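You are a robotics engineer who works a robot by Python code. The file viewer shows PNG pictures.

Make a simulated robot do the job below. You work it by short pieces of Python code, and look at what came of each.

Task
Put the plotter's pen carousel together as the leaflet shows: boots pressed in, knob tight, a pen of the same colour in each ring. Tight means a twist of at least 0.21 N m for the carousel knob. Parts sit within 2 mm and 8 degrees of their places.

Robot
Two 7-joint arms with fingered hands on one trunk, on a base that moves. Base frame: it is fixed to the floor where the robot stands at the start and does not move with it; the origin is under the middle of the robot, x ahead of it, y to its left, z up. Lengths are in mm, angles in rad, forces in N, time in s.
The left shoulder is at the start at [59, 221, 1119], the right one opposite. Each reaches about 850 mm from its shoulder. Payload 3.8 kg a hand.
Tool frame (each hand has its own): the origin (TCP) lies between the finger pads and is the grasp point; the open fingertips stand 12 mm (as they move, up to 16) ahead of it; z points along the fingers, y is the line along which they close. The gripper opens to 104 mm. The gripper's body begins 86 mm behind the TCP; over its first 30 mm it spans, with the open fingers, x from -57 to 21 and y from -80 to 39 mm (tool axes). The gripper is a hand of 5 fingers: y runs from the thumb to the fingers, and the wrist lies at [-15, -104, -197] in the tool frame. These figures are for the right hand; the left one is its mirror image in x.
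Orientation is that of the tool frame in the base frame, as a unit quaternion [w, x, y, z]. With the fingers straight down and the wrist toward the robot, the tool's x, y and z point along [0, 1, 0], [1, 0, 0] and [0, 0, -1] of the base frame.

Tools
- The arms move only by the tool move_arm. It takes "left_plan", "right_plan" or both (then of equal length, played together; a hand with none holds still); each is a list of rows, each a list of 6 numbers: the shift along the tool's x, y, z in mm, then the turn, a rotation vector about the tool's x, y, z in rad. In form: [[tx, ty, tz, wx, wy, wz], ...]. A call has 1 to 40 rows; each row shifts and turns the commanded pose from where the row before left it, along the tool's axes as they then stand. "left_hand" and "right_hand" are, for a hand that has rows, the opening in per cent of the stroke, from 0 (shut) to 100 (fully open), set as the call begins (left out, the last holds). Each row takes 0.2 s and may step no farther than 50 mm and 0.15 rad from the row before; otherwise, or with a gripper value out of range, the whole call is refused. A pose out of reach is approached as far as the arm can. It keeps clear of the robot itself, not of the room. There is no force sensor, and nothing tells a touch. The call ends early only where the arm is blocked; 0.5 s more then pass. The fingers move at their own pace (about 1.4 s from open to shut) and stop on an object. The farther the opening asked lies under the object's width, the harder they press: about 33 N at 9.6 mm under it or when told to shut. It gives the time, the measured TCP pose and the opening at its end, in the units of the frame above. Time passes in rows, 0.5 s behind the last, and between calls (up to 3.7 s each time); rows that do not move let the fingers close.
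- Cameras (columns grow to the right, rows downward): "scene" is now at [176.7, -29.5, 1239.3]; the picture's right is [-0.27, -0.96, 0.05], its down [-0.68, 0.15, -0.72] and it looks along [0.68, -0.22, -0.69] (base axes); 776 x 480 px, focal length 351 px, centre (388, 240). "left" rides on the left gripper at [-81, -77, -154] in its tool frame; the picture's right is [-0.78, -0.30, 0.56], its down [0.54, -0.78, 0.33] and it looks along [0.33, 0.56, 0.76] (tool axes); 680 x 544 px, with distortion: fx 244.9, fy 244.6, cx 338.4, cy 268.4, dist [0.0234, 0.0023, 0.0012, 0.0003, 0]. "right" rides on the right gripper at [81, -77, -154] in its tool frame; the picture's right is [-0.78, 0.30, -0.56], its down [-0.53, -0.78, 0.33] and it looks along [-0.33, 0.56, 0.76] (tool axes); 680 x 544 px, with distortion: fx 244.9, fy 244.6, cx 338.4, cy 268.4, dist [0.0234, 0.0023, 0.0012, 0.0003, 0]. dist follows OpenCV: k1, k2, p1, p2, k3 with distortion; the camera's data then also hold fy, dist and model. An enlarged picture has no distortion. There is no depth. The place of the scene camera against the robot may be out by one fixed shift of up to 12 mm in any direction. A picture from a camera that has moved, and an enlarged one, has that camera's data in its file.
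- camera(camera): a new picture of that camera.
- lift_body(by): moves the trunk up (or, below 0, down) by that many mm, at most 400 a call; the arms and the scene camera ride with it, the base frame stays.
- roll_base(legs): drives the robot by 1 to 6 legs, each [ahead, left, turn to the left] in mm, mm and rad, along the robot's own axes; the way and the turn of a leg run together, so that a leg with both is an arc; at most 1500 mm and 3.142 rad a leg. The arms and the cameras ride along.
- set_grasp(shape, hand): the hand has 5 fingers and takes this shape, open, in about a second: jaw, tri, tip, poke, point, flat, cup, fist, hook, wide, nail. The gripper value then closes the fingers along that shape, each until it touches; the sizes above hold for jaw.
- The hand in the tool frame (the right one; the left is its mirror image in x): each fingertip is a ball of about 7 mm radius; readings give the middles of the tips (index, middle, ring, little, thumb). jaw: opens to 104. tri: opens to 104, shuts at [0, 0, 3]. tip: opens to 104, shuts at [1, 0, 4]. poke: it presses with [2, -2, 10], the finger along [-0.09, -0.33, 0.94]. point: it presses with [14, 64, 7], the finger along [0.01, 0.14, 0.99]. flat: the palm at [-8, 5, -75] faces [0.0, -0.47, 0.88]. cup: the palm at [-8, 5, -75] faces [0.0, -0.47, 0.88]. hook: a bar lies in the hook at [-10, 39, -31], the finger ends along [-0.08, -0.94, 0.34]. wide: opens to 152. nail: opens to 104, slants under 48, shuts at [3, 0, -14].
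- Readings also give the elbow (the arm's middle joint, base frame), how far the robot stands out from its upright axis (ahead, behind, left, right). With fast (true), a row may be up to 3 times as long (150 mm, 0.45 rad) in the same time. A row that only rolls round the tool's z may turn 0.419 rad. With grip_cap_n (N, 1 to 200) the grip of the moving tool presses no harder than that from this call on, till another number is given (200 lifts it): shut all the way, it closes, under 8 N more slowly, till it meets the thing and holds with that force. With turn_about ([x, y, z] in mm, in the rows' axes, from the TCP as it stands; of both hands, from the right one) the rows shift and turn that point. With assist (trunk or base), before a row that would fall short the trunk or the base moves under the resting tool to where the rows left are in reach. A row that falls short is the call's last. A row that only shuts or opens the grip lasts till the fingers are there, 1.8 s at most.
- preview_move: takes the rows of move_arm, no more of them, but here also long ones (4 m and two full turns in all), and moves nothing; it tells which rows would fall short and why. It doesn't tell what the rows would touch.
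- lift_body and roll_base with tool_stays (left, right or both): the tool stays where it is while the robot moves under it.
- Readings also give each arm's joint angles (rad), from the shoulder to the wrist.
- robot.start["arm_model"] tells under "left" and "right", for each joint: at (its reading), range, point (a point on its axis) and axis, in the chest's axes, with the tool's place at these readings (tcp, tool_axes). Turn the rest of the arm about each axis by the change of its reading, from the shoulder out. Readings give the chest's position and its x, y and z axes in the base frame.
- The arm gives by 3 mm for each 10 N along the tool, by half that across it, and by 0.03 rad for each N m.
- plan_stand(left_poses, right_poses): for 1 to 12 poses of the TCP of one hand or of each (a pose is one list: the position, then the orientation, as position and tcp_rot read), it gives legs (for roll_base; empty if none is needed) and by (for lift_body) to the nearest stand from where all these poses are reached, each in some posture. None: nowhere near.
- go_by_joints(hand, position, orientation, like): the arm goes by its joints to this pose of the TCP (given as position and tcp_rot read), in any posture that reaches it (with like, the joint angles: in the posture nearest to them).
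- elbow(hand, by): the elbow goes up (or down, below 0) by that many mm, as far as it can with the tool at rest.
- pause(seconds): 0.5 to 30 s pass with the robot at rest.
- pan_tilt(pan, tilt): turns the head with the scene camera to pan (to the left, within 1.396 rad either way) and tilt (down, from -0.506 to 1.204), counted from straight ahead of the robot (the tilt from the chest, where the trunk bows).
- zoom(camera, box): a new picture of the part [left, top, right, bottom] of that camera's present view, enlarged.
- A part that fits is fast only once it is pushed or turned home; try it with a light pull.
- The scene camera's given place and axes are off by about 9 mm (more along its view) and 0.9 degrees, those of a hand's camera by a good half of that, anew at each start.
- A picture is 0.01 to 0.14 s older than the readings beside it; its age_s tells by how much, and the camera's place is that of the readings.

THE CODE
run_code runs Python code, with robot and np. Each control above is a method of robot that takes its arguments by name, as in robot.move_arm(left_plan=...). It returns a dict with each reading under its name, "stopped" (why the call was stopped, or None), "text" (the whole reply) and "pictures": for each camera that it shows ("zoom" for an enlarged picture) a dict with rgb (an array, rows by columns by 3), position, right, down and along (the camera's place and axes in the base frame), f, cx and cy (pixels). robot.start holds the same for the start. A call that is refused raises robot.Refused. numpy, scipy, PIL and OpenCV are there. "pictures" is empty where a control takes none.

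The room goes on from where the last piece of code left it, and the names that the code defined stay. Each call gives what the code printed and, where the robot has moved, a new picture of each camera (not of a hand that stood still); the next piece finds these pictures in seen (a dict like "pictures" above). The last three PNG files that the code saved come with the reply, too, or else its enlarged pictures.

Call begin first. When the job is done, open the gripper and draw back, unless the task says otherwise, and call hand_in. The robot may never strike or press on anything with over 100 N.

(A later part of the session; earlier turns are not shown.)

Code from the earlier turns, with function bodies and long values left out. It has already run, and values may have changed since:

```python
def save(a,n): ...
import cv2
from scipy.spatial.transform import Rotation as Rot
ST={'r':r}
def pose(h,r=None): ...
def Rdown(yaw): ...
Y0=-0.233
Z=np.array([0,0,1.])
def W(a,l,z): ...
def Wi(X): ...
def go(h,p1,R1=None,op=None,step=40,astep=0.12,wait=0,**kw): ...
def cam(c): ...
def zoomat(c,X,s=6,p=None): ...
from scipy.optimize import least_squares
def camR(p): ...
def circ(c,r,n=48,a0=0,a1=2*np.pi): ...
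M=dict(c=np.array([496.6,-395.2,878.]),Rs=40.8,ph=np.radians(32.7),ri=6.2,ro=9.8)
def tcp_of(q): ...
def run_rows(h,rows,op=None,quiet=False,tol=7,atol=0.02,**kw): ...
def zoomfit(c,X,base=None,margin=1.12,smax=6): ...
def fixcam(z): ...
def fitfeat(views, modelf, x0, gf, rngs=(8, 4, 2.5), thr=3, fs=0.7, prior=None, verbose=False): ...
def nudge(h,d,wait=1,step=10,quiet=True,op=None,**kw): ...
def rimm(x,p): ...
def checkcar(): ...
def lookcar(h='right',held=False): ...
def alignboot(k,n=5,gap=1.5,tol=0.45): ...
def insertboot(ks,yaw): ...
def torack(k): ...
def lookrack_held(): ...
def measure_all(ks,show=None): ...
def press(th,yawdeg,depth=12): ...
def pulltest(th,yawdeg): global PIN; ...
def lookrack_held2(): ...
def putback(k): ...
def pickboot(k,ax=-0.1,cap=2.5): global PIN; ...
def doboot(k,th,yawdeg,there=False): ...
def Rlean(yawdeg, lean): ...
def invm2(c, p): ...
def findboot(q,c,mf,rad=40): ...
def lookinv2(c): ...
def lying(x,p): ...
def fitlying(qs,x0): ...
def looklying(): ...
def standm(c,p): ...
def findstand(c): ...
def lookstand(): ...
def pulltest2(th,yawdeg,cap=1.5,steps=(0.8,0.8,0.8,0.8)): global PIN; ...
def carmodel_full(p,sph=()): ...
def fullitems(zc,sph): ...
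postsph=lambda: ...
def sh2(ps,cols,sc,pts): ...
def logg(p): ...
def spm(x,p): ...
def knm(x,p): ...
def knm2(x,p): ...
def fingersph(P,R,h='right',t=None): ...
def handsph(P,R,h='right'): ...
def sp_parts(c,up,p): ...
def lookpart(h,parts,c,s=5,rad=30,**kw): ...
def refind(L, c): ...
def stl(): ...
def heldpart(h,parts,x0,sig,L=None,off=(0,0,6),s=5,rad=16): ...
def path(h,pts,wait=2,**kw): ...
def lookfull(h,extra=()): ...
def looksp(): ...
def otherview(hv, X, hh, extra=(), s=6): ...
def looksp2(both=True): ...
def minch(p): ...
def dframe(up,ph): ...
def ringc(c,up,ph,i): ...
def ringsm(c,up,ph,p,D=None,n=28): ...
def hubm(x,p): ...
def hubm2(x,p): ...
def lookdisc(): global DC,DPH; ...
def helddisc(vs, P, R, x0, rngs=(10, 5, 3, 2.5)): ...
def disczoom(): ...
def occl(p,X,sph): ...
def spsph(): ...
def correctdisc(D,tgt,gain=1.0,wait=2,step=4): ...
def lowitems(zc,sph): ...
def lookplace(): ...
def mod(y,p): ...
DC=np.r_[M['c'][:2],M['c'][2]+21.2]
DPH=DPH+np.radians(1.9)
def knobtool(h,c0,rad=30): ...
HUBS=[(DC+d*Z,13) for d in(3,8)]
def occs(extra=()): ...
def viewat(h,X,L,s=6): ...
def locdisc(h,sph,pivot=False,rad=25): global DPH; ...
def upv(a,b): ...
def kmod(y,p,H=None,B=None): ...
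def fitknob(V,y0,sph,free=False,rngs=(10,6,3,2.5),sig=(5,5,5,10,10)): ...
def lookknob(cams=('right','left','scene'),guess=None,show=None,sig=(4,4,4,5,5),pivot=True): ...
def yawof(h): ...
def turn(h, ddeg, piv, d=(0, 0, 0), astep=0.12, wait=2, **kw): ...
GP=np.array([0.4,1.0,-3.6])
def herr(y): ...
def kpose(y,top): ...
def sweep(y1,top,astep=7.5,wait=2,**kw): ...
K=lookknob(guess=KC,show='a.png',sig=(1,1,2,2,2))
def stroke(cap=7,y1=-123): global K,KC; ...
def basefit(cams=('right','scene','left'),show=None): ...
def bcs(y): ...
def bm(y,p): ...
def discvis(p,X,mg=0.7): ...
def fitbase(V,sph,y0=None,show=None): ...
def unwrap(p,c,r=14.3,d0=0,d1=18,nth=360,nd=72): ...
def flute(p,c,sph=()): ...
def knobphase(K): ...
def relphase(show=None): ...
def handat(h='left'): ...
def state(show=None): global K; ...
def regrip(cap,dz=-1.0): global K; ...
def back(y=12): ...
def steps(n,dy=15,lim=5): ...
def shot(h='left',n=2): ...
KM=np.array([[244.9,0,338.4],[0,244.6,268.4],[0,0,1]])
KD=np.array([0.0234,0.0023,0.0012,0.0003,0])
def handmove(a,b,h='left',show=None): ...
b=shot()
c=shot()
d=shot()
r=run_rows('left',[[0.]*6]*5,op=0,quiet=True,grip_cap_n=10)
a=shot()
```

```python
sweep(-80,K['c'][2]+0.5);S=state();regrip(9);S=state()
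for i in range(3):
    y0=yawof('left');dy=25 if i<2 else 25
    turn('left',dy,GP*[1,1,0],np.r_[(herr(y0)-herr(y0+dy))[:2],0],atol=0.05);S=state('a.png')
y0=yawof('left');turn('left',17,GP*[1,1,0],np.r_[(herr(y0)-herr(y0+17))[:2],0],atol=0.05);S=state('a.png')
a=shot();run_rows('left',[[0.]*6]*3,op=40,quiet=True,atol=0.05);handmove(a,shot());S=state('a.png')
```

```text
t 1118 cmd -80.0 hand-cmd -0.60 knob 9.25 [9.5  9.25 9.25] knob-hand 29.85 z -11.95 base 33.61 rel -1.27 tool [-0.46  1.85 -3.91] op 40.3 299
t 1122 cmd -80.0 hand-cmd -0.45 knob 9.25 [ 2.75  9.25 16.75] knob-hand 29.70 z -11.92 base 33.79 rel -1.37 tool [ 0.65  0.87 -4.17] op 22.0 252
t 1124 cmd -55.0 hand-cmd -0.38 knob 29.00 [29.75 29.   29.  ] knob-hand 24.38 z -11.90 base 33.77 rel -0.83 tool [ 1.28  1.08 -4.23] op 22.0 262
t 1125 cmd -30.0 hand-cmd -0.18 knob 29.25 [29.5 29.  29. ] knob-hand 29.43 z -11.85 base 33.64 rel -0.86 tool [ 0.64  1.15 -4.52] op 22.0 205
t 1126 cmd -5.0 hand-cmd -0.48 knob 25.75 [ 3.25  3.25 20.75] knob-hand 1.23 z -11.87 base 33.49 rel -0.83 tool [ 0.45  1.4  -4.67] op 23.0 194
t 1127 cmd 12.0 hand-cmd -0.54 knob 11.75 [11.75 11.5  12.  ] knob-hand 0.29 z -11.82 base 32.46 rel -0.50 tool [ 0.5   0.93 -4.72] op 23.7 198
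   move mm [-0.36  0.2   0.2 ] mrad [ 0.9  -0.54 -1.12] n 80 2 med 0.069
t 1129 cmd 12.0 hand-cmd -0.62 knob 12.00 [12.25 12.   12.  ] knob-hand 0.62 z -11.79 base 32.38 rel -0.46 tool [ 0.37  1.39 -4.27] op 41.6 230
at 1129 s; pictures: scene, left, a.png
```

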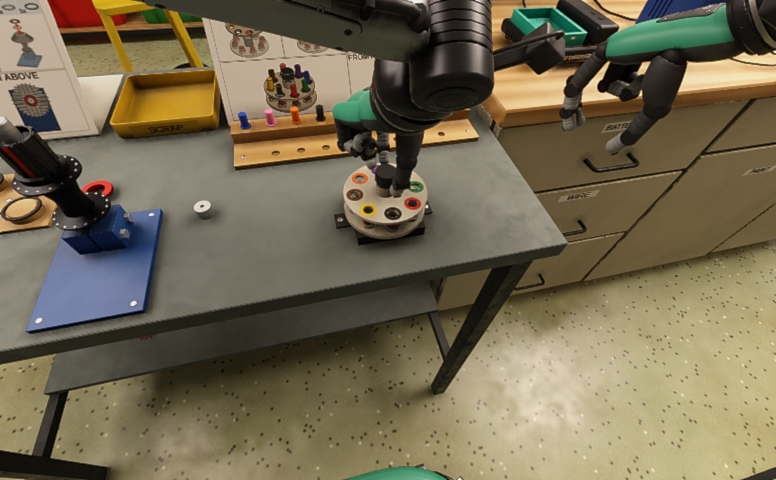

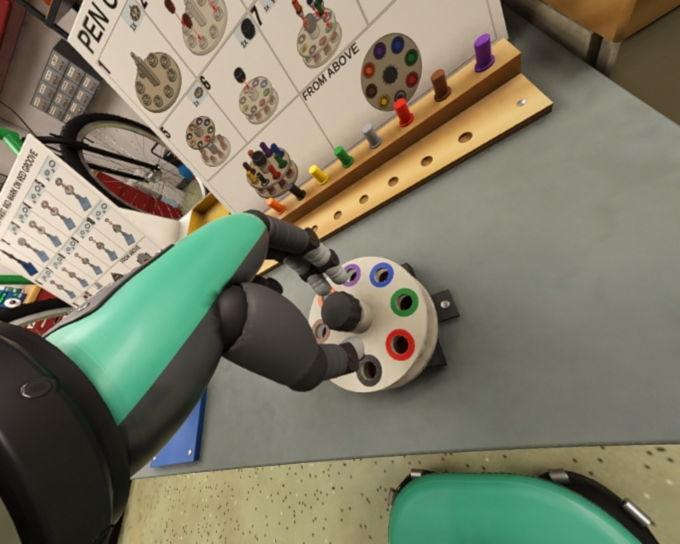

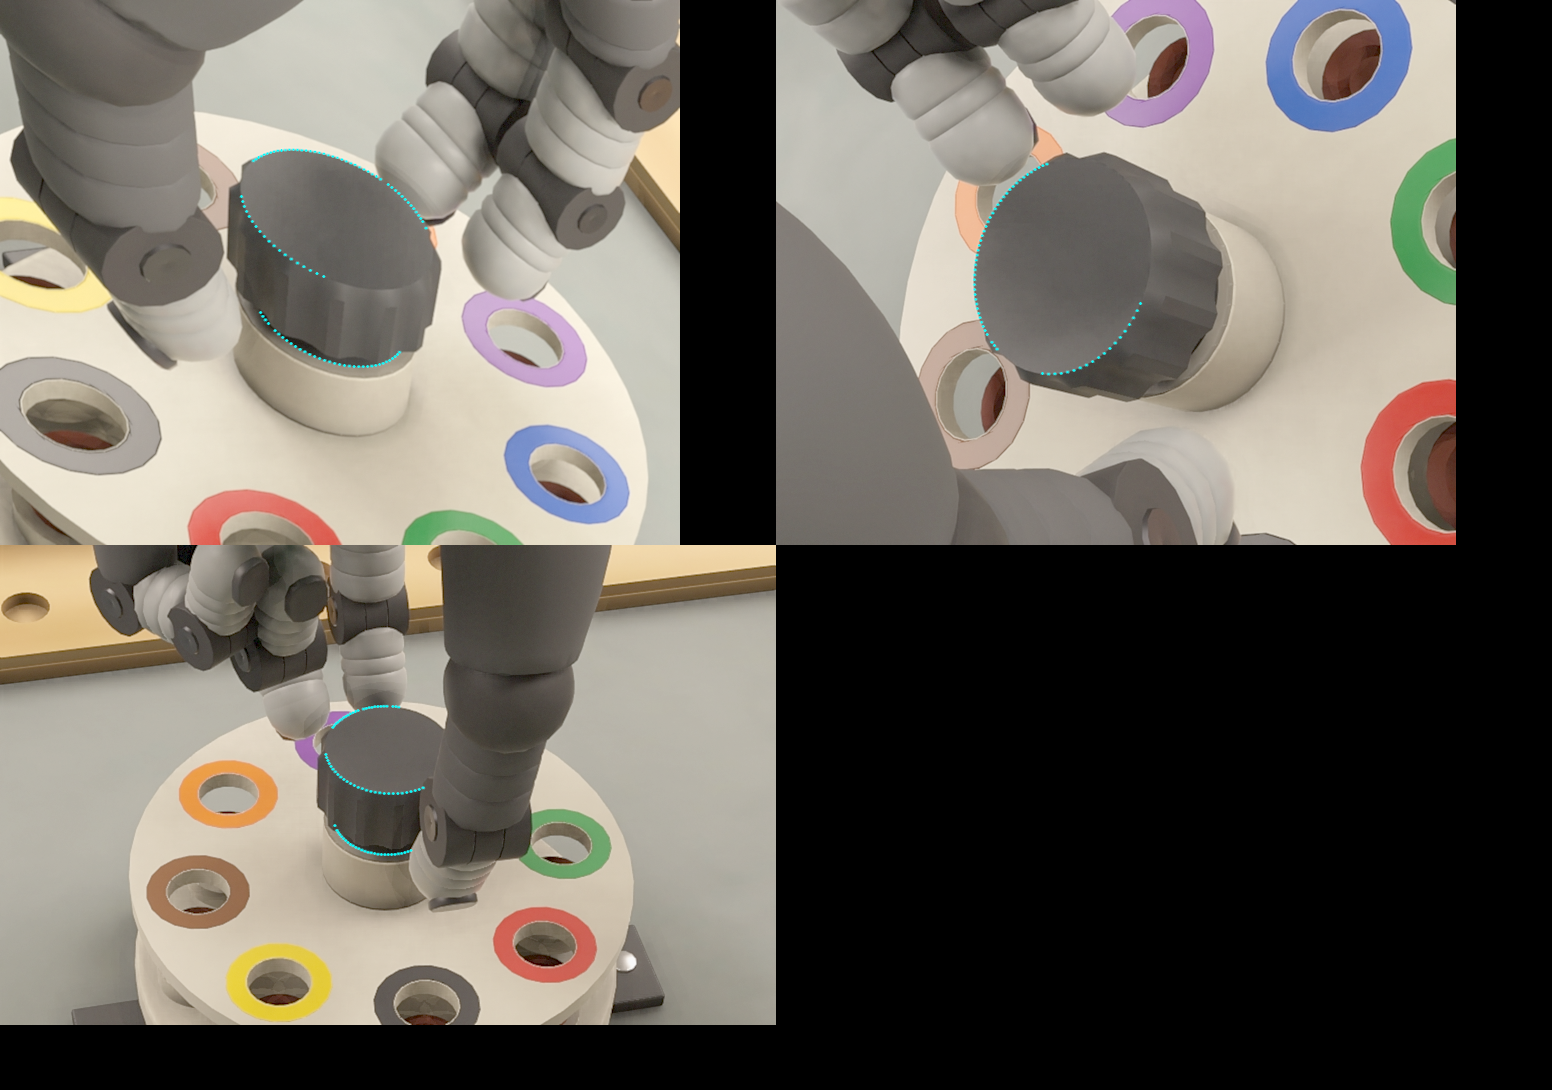

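```python
sweep(-5,K['c'][2])
for i in range(3):
    P,R=handat();e=np.r_[K['c'][:2],DC[2]]-(P+R@np.array([0.2,1.0,11.5]));print(e)
    if np.linalg.norm(e)<0.7: break
    nudge('left',e*(1 if i==0 else 0.7),step=6,wait=2)
r=run_rows('left',[[0.]*6]*6,op=0,quiet=True,grip_cap_n=4)
rel=relphase()
for i in range(4):
    if abs(rel-1.4)<0.25: break
    turn('left',np.clip(1.4-rel,-2,2),np.array([0.2,1,0.]),astep=0.03,wait=2,atol=0.05)
    rel=relphase('a.png')
run_rows('left',[[0.]*6]*3,op=40,quiet=True,atol=0.05);rel=relphase()
nudge('left',[0,0,17],step=8,wait=0)
sweep(12,K['c'][2]+0.5);S=state('a.png')
```

```text
[ -0.19  -0.87 -17.71]
[0.53 1.21 0.47]
[0.14 0.35 0.51]
base-disc: xy [ 0.37 -0.26] phase 32.44 disc 32.09 rel -0.36 gap err -0.01 0.45 211 262
base-disc: xy [ 0.35 -0.31] phase 32.41 disc 33.5 rel 1.09 gap err 0.08 0.54 189 259
base-disc: xy [ 0.35 -0.26] phase 32.51 disc 33.79 rel 1.28 gap err 0.03 0.5 181 257
base-disc: xy [ 0.33 -0.21] phase 32.46 disc 33.63 rel 1.17 gap err 0.04 0.51 186 258
t 1140 cmd 12.0 hand-cmd -0.55 knob 12.00 [12.25 12.   12.  ] knob-hand 0.55 z -11.76 base 32.45 rel 1.24 tool [ 0.32  0.53 -3.99] op 42.3 232
at 1140 s; pictures: scene, a.png
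```

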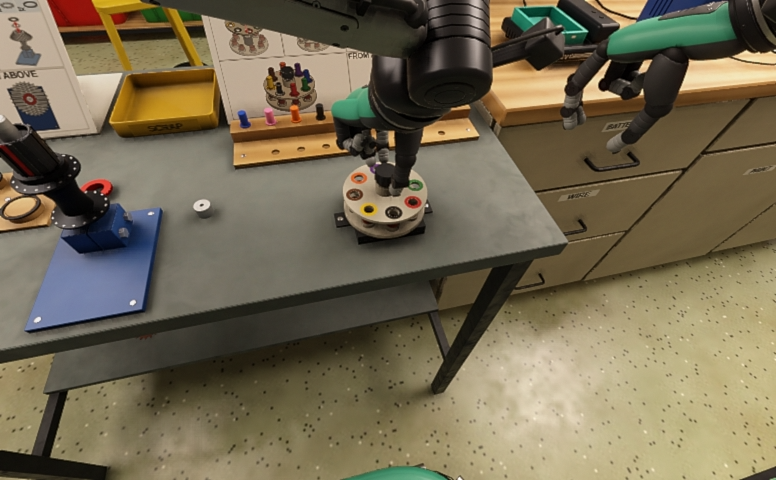

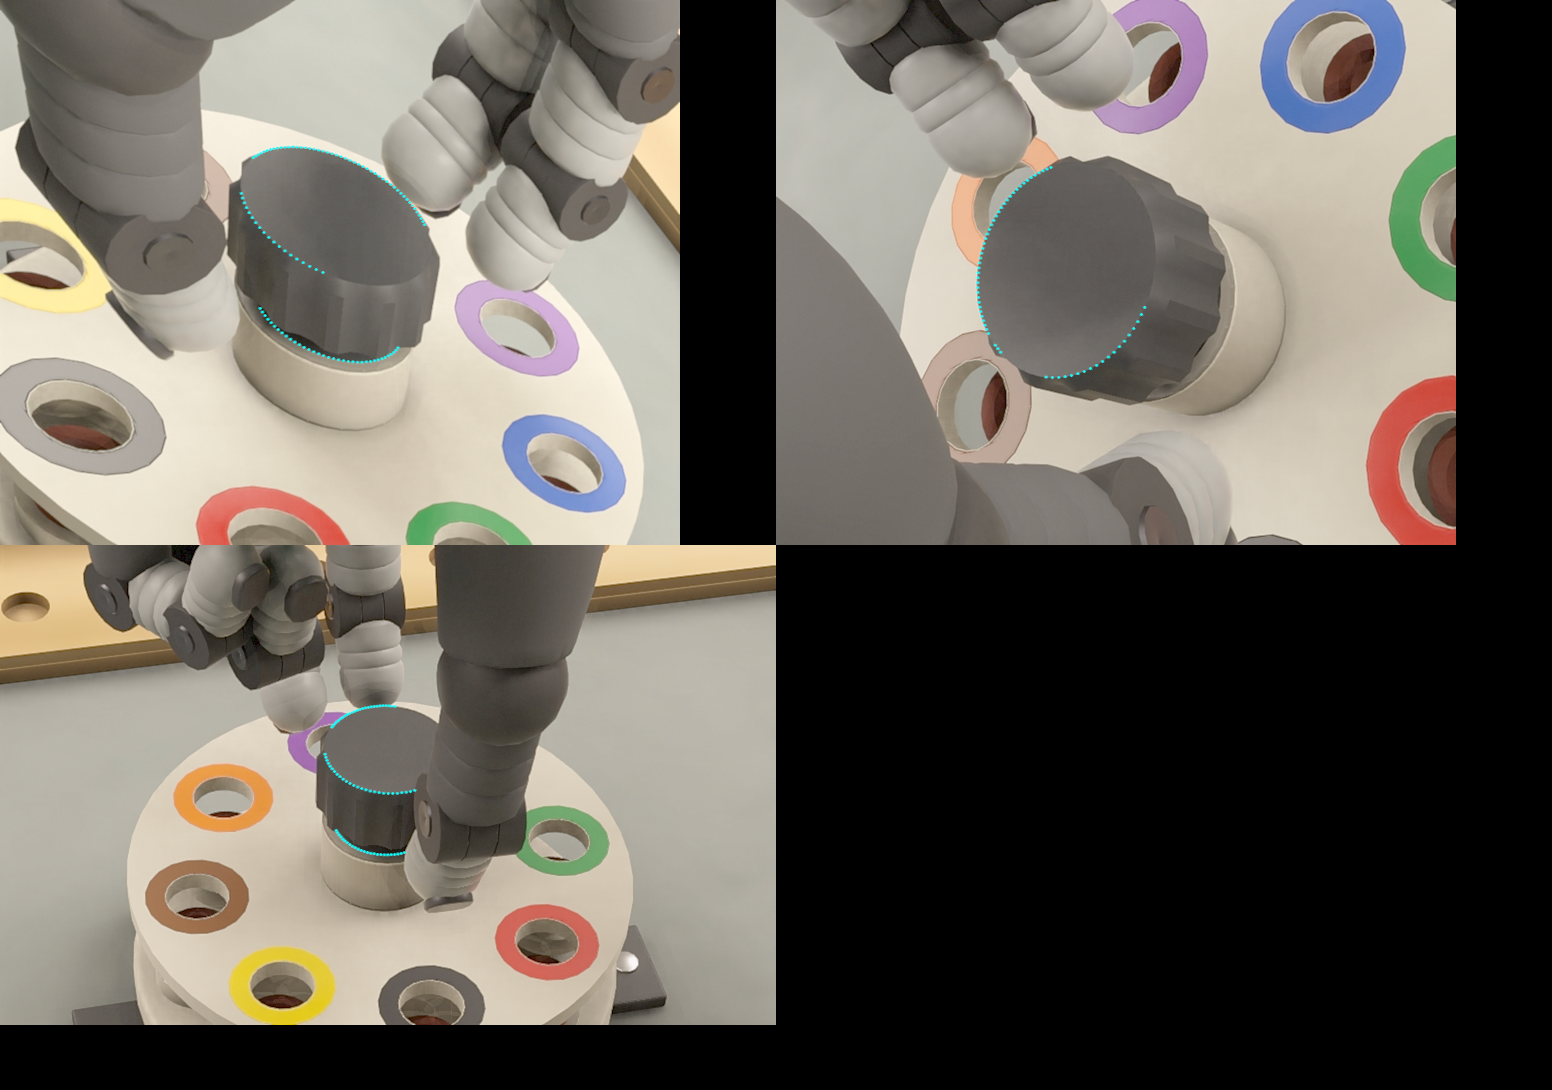

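```python
regrip(14);S=state()
y0=yawof('left');turn('left',-105,GP*[1,1,0],np.r_[(herr(y0)-herr(y0-105))[:2],-0.5],astep=0.14,wait=3,atol=0.05);S=state()
a=shot();run_rows('left',[[0.]*6]*3,op=40,quiet=True,atol=0.05);x=handmove(a,shot());print('twist N m',-x[5]/30);S=state('a.png')
print('knob-base',(S['kp']-S['base'])%30)
```

```text
t 1142 cmd 12.0 hand-cmd -0.80 knob 12.50 [12.75 12.25  8.5 ] knob-hand 1.30 z -11.80 base 33.18 rel 1.17 tool [ 0.48  1.21 -4.06] op 21.5 200
t 1146 cmd -93.0 hand-cmd -0.18 knob 6.50 [8.25 6.5  6.75] knob-hand 9.68 z -11.84 base 31.55 rel -0.16 tool [-0.13  2.29 -4.42] op 21.8 189
   move mm [ 0.84  0.56 -0.46] mrad [ 1.02  0.03 -3.8 ] n 32 279 med 0.034
twist N m 0.126800496175068
t 1148 cmd -93.0 hand-cmd -0.44 knob 7.25 [18.5   7.25  7.25] knob-hand 10.69 z -11.92 base 31.53 rel 0.10 tool [-0.23  3.12 -4.51] op 41.5 244
knob-base 5.724116533553019
at 1148 s; pictures: scene, left, a.png
```

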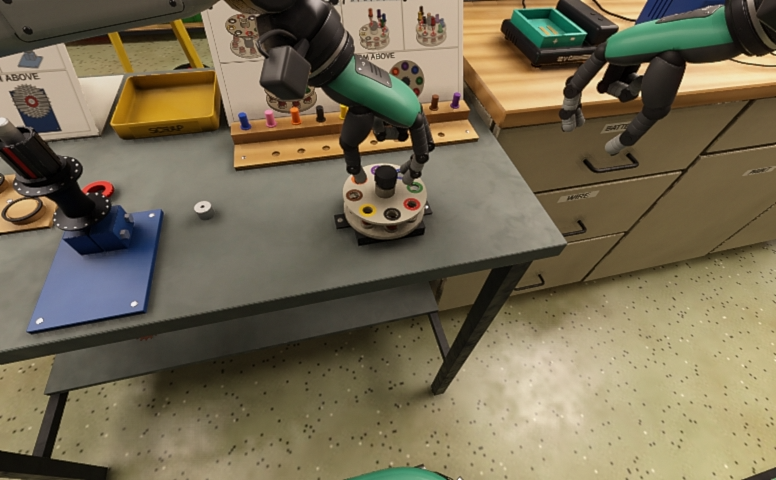

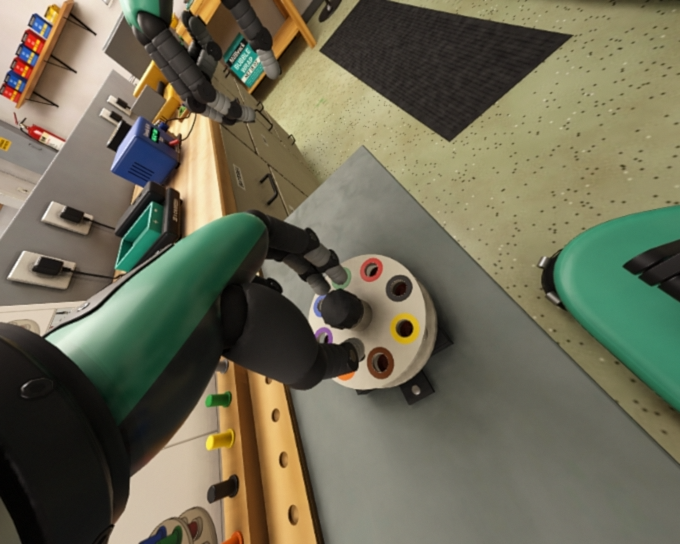

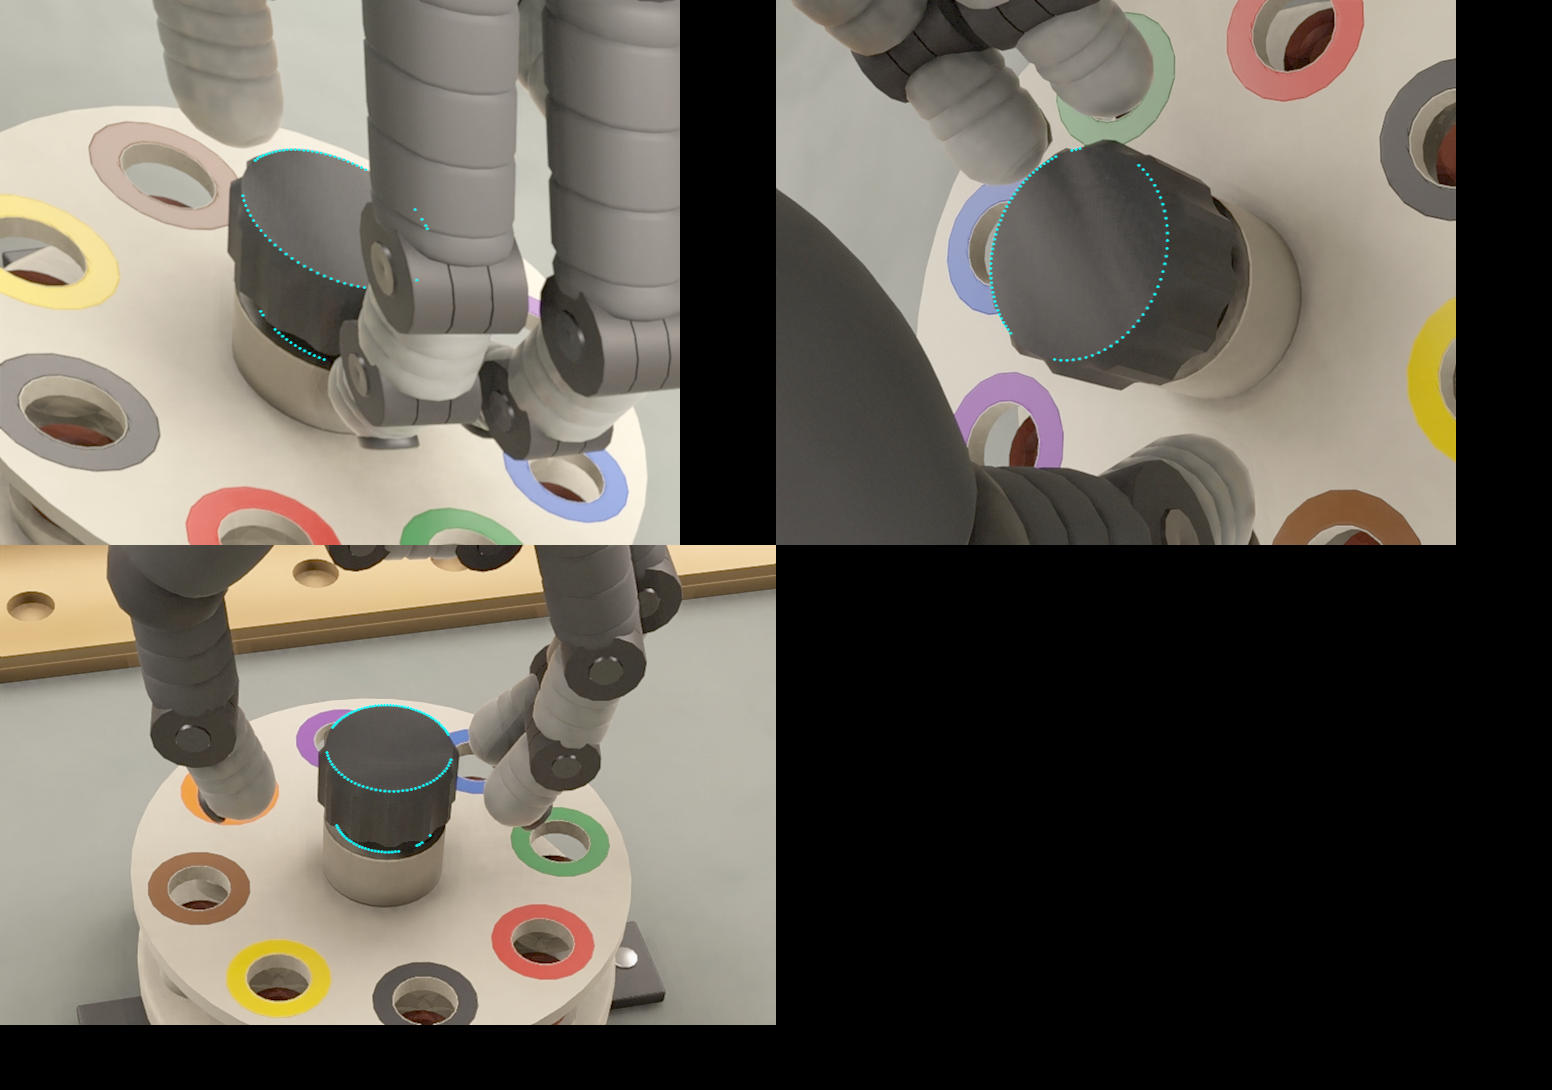

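```python
TH=[(0,0.127,(S['kp']-S['base'])%30)]
def tighten(deg,cap,yend=-85):
    global S
    sweep(yend+deg,K['c'][2]+0.3);S=state();regrip(cap,dz=-1.2)
    y0=yawof('left');turn('left',-deg,GP*[1,1,0],np.r_[(herr(y0)-herr(y0-deg))[:2],-0.2],astep=0.12,wait=2,atol=0.05);S=state()
    a=shot();run_rows('left',[[0.]*6]*3,op=40,quiet=True,atol=0.05);x=handmove(a,shot());S=state('a.png')
    kb=(S['kp']-S['base'])%30;print('twist N m',round(-x[5]/30,3),'knob-base',round(kb,1),'turned (mod 30)',round((TH[-1][2]-kb)%30,1));TH.append((deg,-x[5]/30,kb))
tighten(38,16)
```

```text
t 1150 cmd -47.0 hand-cmd -0.23 knob 7.50 [7.  7.5 7.5] knob-hand 24.73 z -11.95 base 31.43 rel 0.24 tool [-0.27  1.03 -3.27] op 41.5 303
t 1156 cmd -85.0 hand-cmd -0.05 knob 17.75 [26.25 17.75 20.5 ] knob-hand 12.80 z -11.85 base 31.47 rel -0.56 tool [-0.77  1.11 -4.69] op 19.7 223
   move mm [-0.1   0.12 -0.16] mrad [-1.56  1.81 -5.16] n 27 197 med 0.032
t 1158 cmd -85.0 hand-cmd -0.43 knob 19.00 [19.   18.75 19.  ] knob-hand 14.43 z -11.98 base 31.53 rel -0.28 tool [ 0.23  1.33 -4.14] op 40.6 281
twist N m 0.172 knob-base 17.5 turned (mod 30) 18.3
at 1158 s; pictures: scene, left, a.png
```

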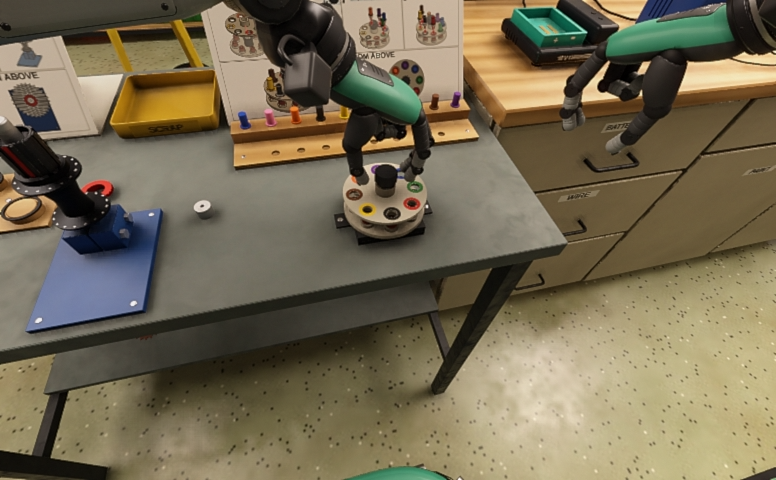

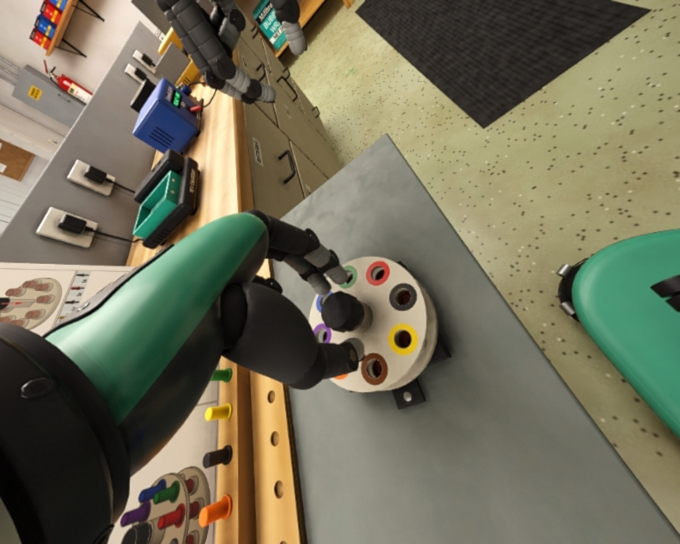

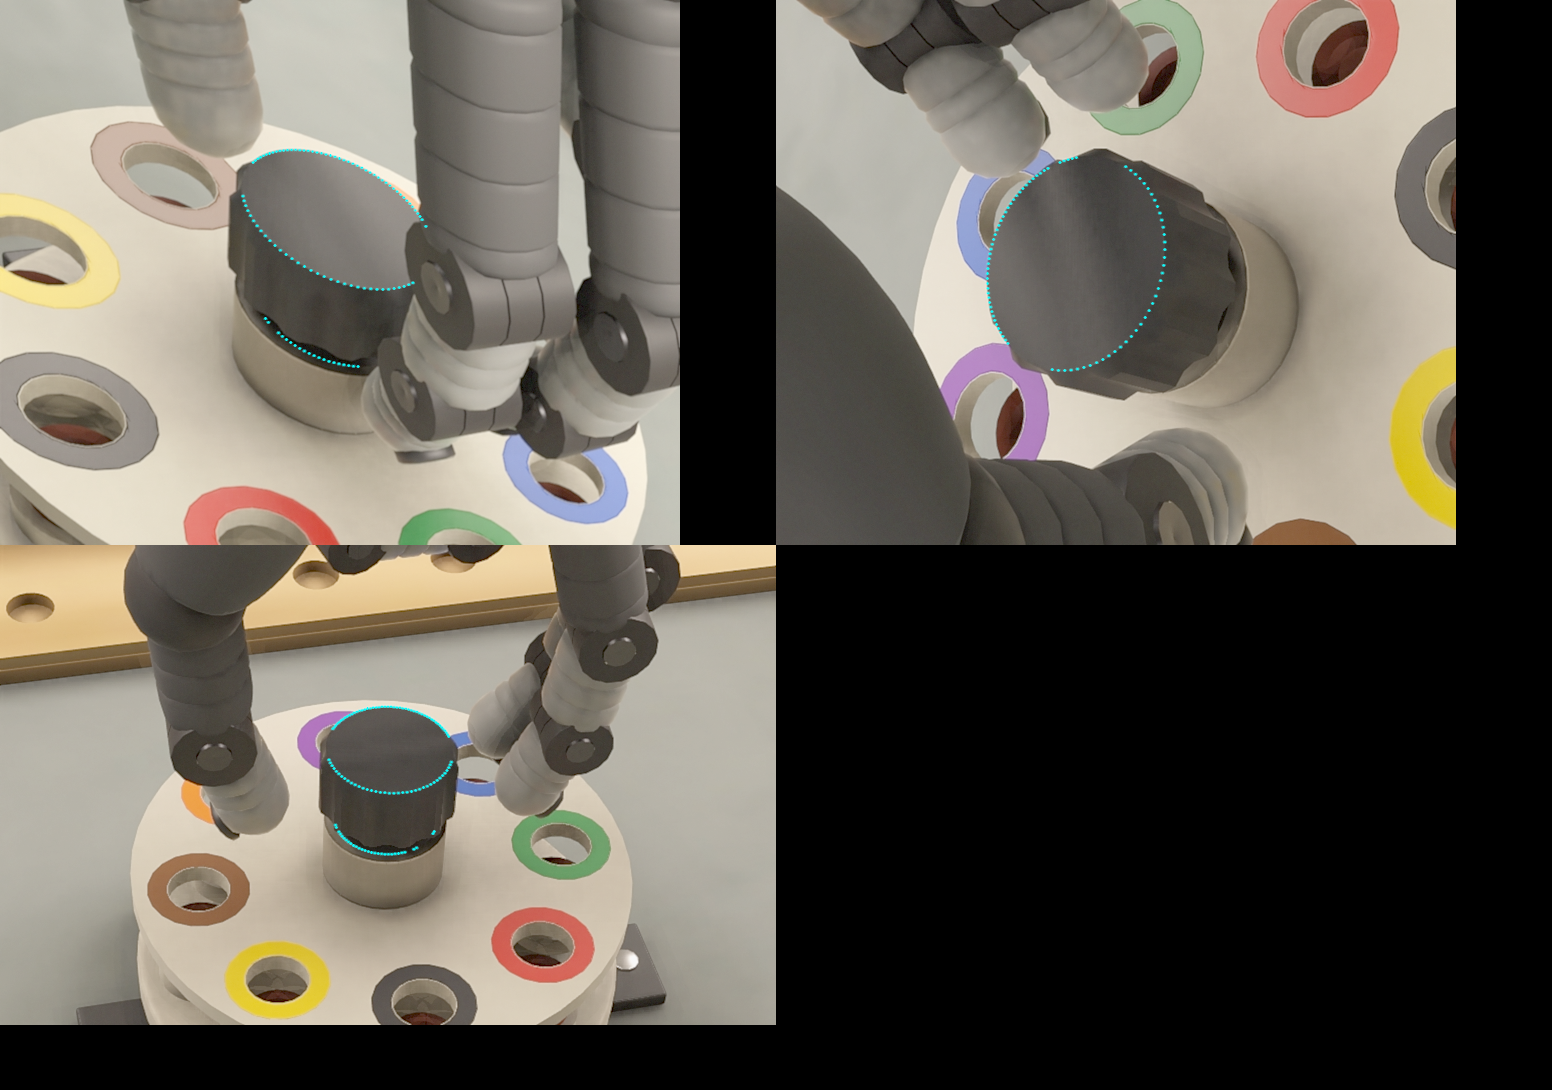

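```python
tighten(50,20)
print(ST['r']['left_fingertips'])
```

```text
t 1160 cmd -35.0 hand-cmd -0.19 knob 19.00 [19.  19.  16.5] knob-hand 24.19 z -11.91 base 31.44 rel -0.21 tool [ 0.1   2.19 -3.7 ] op 40.6 258
t 1166 cmd -85.0 hand-cmd -0.10 knob 21.50 [ 2.   21.5  21.75] knob-hand 16.60 z -11.86 base 31.45 rel -1.14 tool [-1.54  1.53 -4.96] op 20.1 224
   move mm [-0.39  0.31 -0.53] mrad [ 0.93  0.17 -6.58] n 29 205 med 0.035
t 1168 cmd -85.0 hand-cmd -0.59 knob 22.25 [16.  22.5 22.5] knob-hand 17.84 z -11.98 base 31.57 rel -0.86 tool [-0.26  1.76 -4.89] op 41.6 291
twist N m 0.219 knob-base 20.7 turned (mod 30) 26.8
[[-8.7, 28.1, 4.3], [8.8, 27.8, 3.6], [24.2, -7.3, -54.9], [35.9, -8.0, -61.8], [-0.3, -29.0, 2.6]]
at 1168 s; pictures: scene, a.png
```

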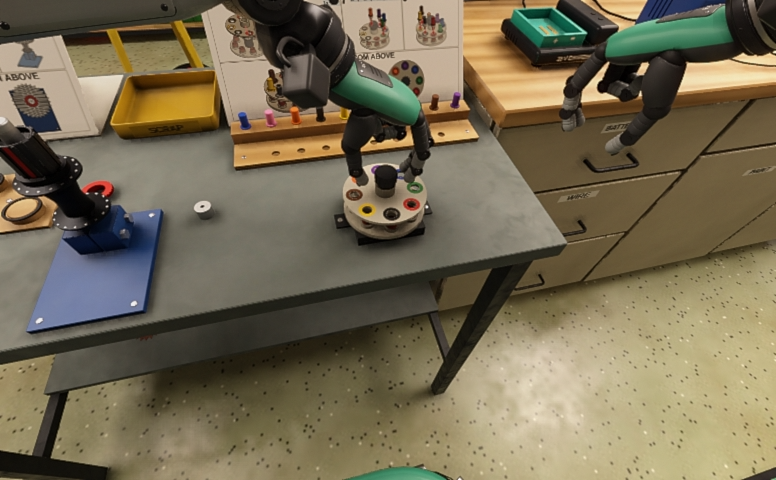

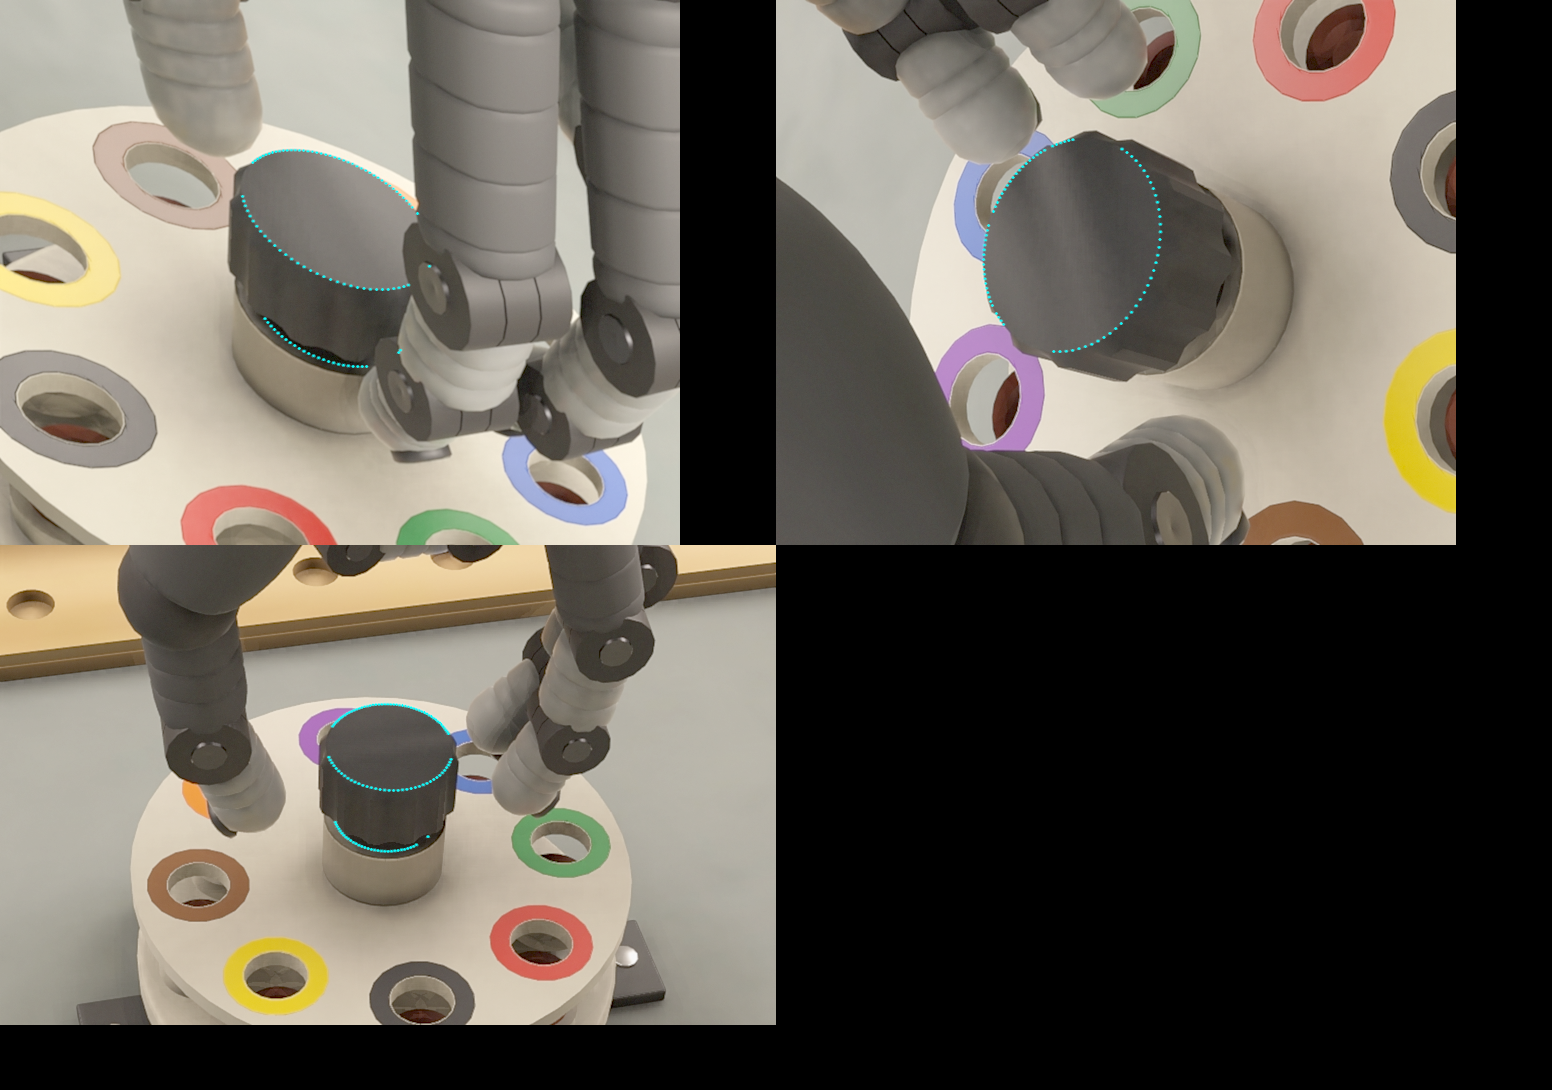

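```python
tighten(60,26)
```

```text
t 1170 cmd -25.0 hand-cmd -0.45 knob 22.75 [22.75 22.75 17.25] knob-hand 18.20 z -11.97 base 31.40 rel -0.72 tool [ 0.27  2.23 -1.7 ] op 41.1 209
t 1176 cmd -85.0 hand-cmd 0.40 knob 28.50 [22.  28.5 28.5] knob-hand 23.10 z -11.94 base 31.37 rel -1.67 tool [-1.84  1.62 -4.8 ] op 18.4 207
   move mm [-0.39  0.54 -1.33] mrad [  3.28   0.54 -12.09] n 27 186 med 0.036
t 1178 cmd -85.0 hand-cmd -0.38 knob 29.25 [21.75 29.5  29.25] knob-hand 24.63 z -12.02 base 31.49 rel -1.36 tool [-0.54  2.12 -5.55] op 43.9 285
twist N m 0.403 knob-base 27.8 turned (mod 30) 22.9
at 1178 s; pictures: scene, a.png
```

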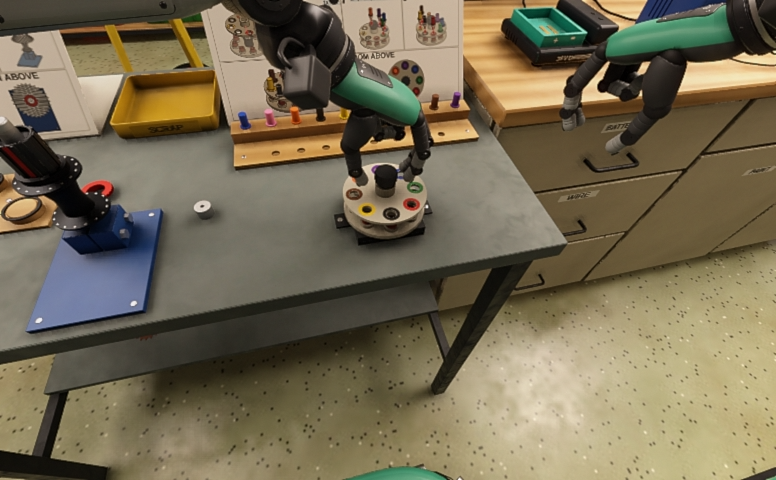

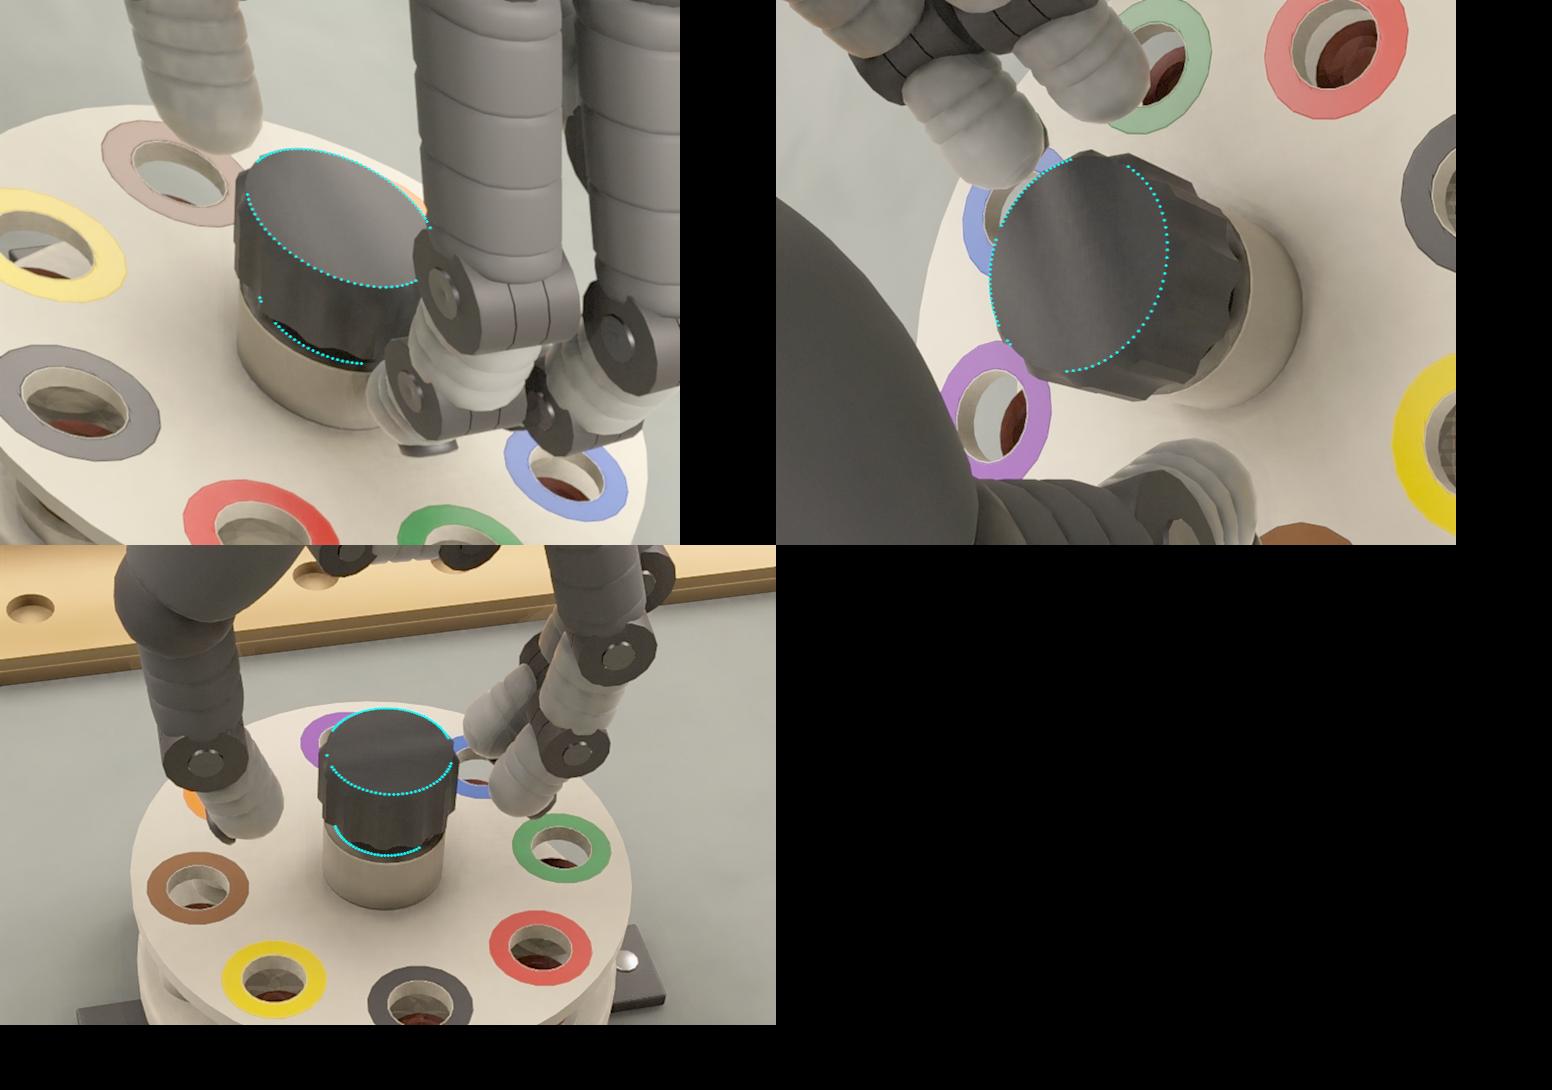

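```python
tighten(50,26)
```

```text
t 1180 cmd -35.0 hand-cmd -0.19 knob 29.50 [ 0.  29.5 29.5] knob-hand 4.69 z -11.96 base 31.44 rel -1.27 tool [-0.5   2.18 -2.27] op 43.9 259
t 1186 cmd -85.0 hand-cmd -0.71 knob 20.75 [ 0.   20.75 24.25] knob-hand 16.46 z -13.38 base 30.90 rel -0.73 tool [ 9.9   3.05 -3.41] op 18.9 111
   move mm [ 3.69 -0.24 -3.51] mrad [ 3.38 -0.57 -2.23] n 25 214 med 0.04
t 1188 cmd -85.0 hand-cmd -0.53 knob 24.25 [17.   24.25 24.25] knob-hand 19.78 z -12.04 base 32.65 rel -1.48 tool [ 0.11  1.34 -5.47] op 41.9 300
twist N m 0.074 knob-base 21.6 turned (mod 30) 6.2
at 1188 s; pictures: scene, a.png
```

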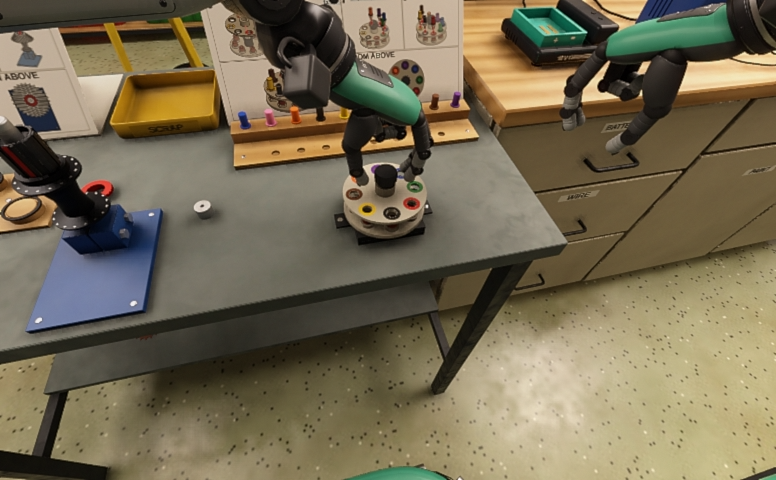

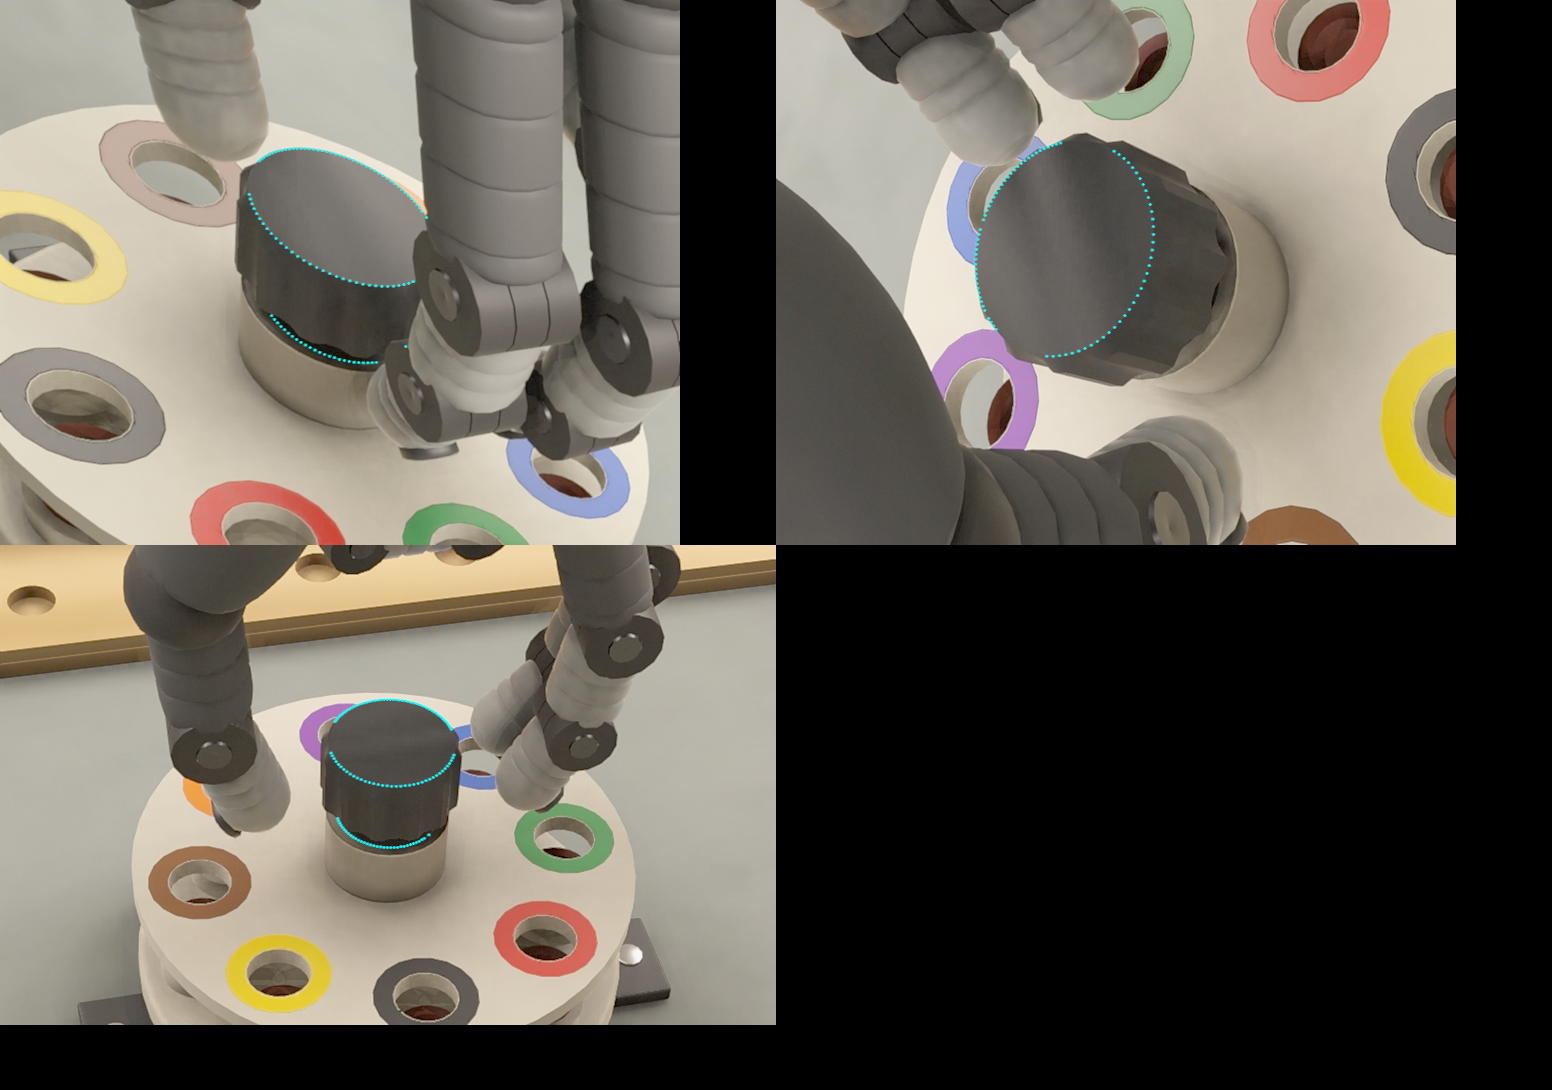

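```python
nudge('left',[0,0,50],step=12,wait=0)
go('left',W(455,20,1010),Rdown(Y0-0.7),step=30)
go('left',W(440,110,1000),Rdown(Y0-0.4),step=30,wait=2)
sph=list(HUBS)+[(K['c']-7*Z,16)]
for h in('left','right'):
    z=zoomfit(h,circ(DC,53,16)[0],None,1.03);q=fixcam(z)
    x,med,n,O=fitfeat([q],mod,np.r_[DC,0.001,0.001,DPH],minch,rngs=(12,7,3,2.5))
    print(h,x[:3]-DC,x[3:5].round(4).tolist(),np.degrees(x[5]-DPH).round(2),med,n)
rel=relphase('a.png')
z=zoomat('scene',M['c'],4.5);save(z['rgb'],'b.png')
```

```text
left cmd [ 455.   20. 1010.] err [2.31 0.14 0.6 ] mrad [-9.  1. -6.] open 41.9 q [ 2.37  0.75 -1.91  2.1   1.6  -0.9   0.69]
left cmd [ 440.  110. 1000.] err [ 3.49 -0.03  0.6 ] mrad [ 1. -2. -9.] open 41.9 q [ 2.43  1.02 -2.02  2.3   1.42 -1.03  0.93]
left [-0.65  0.49 -0.57] [0.0008, 0.0006] -0.53 0.3157617628914567 201
right [ 0.34 -0.36  0.54] [-0.0024, -0.0015] -0.07 0.2701884642443292 202
base-disc: xy [ 0.28 -0.29] phase 32.6 disc 31.15 rel -1.45 gap err 0.35 0.73 217 321
at 1193 s; pictures: scene, left, a.png, b.png
```

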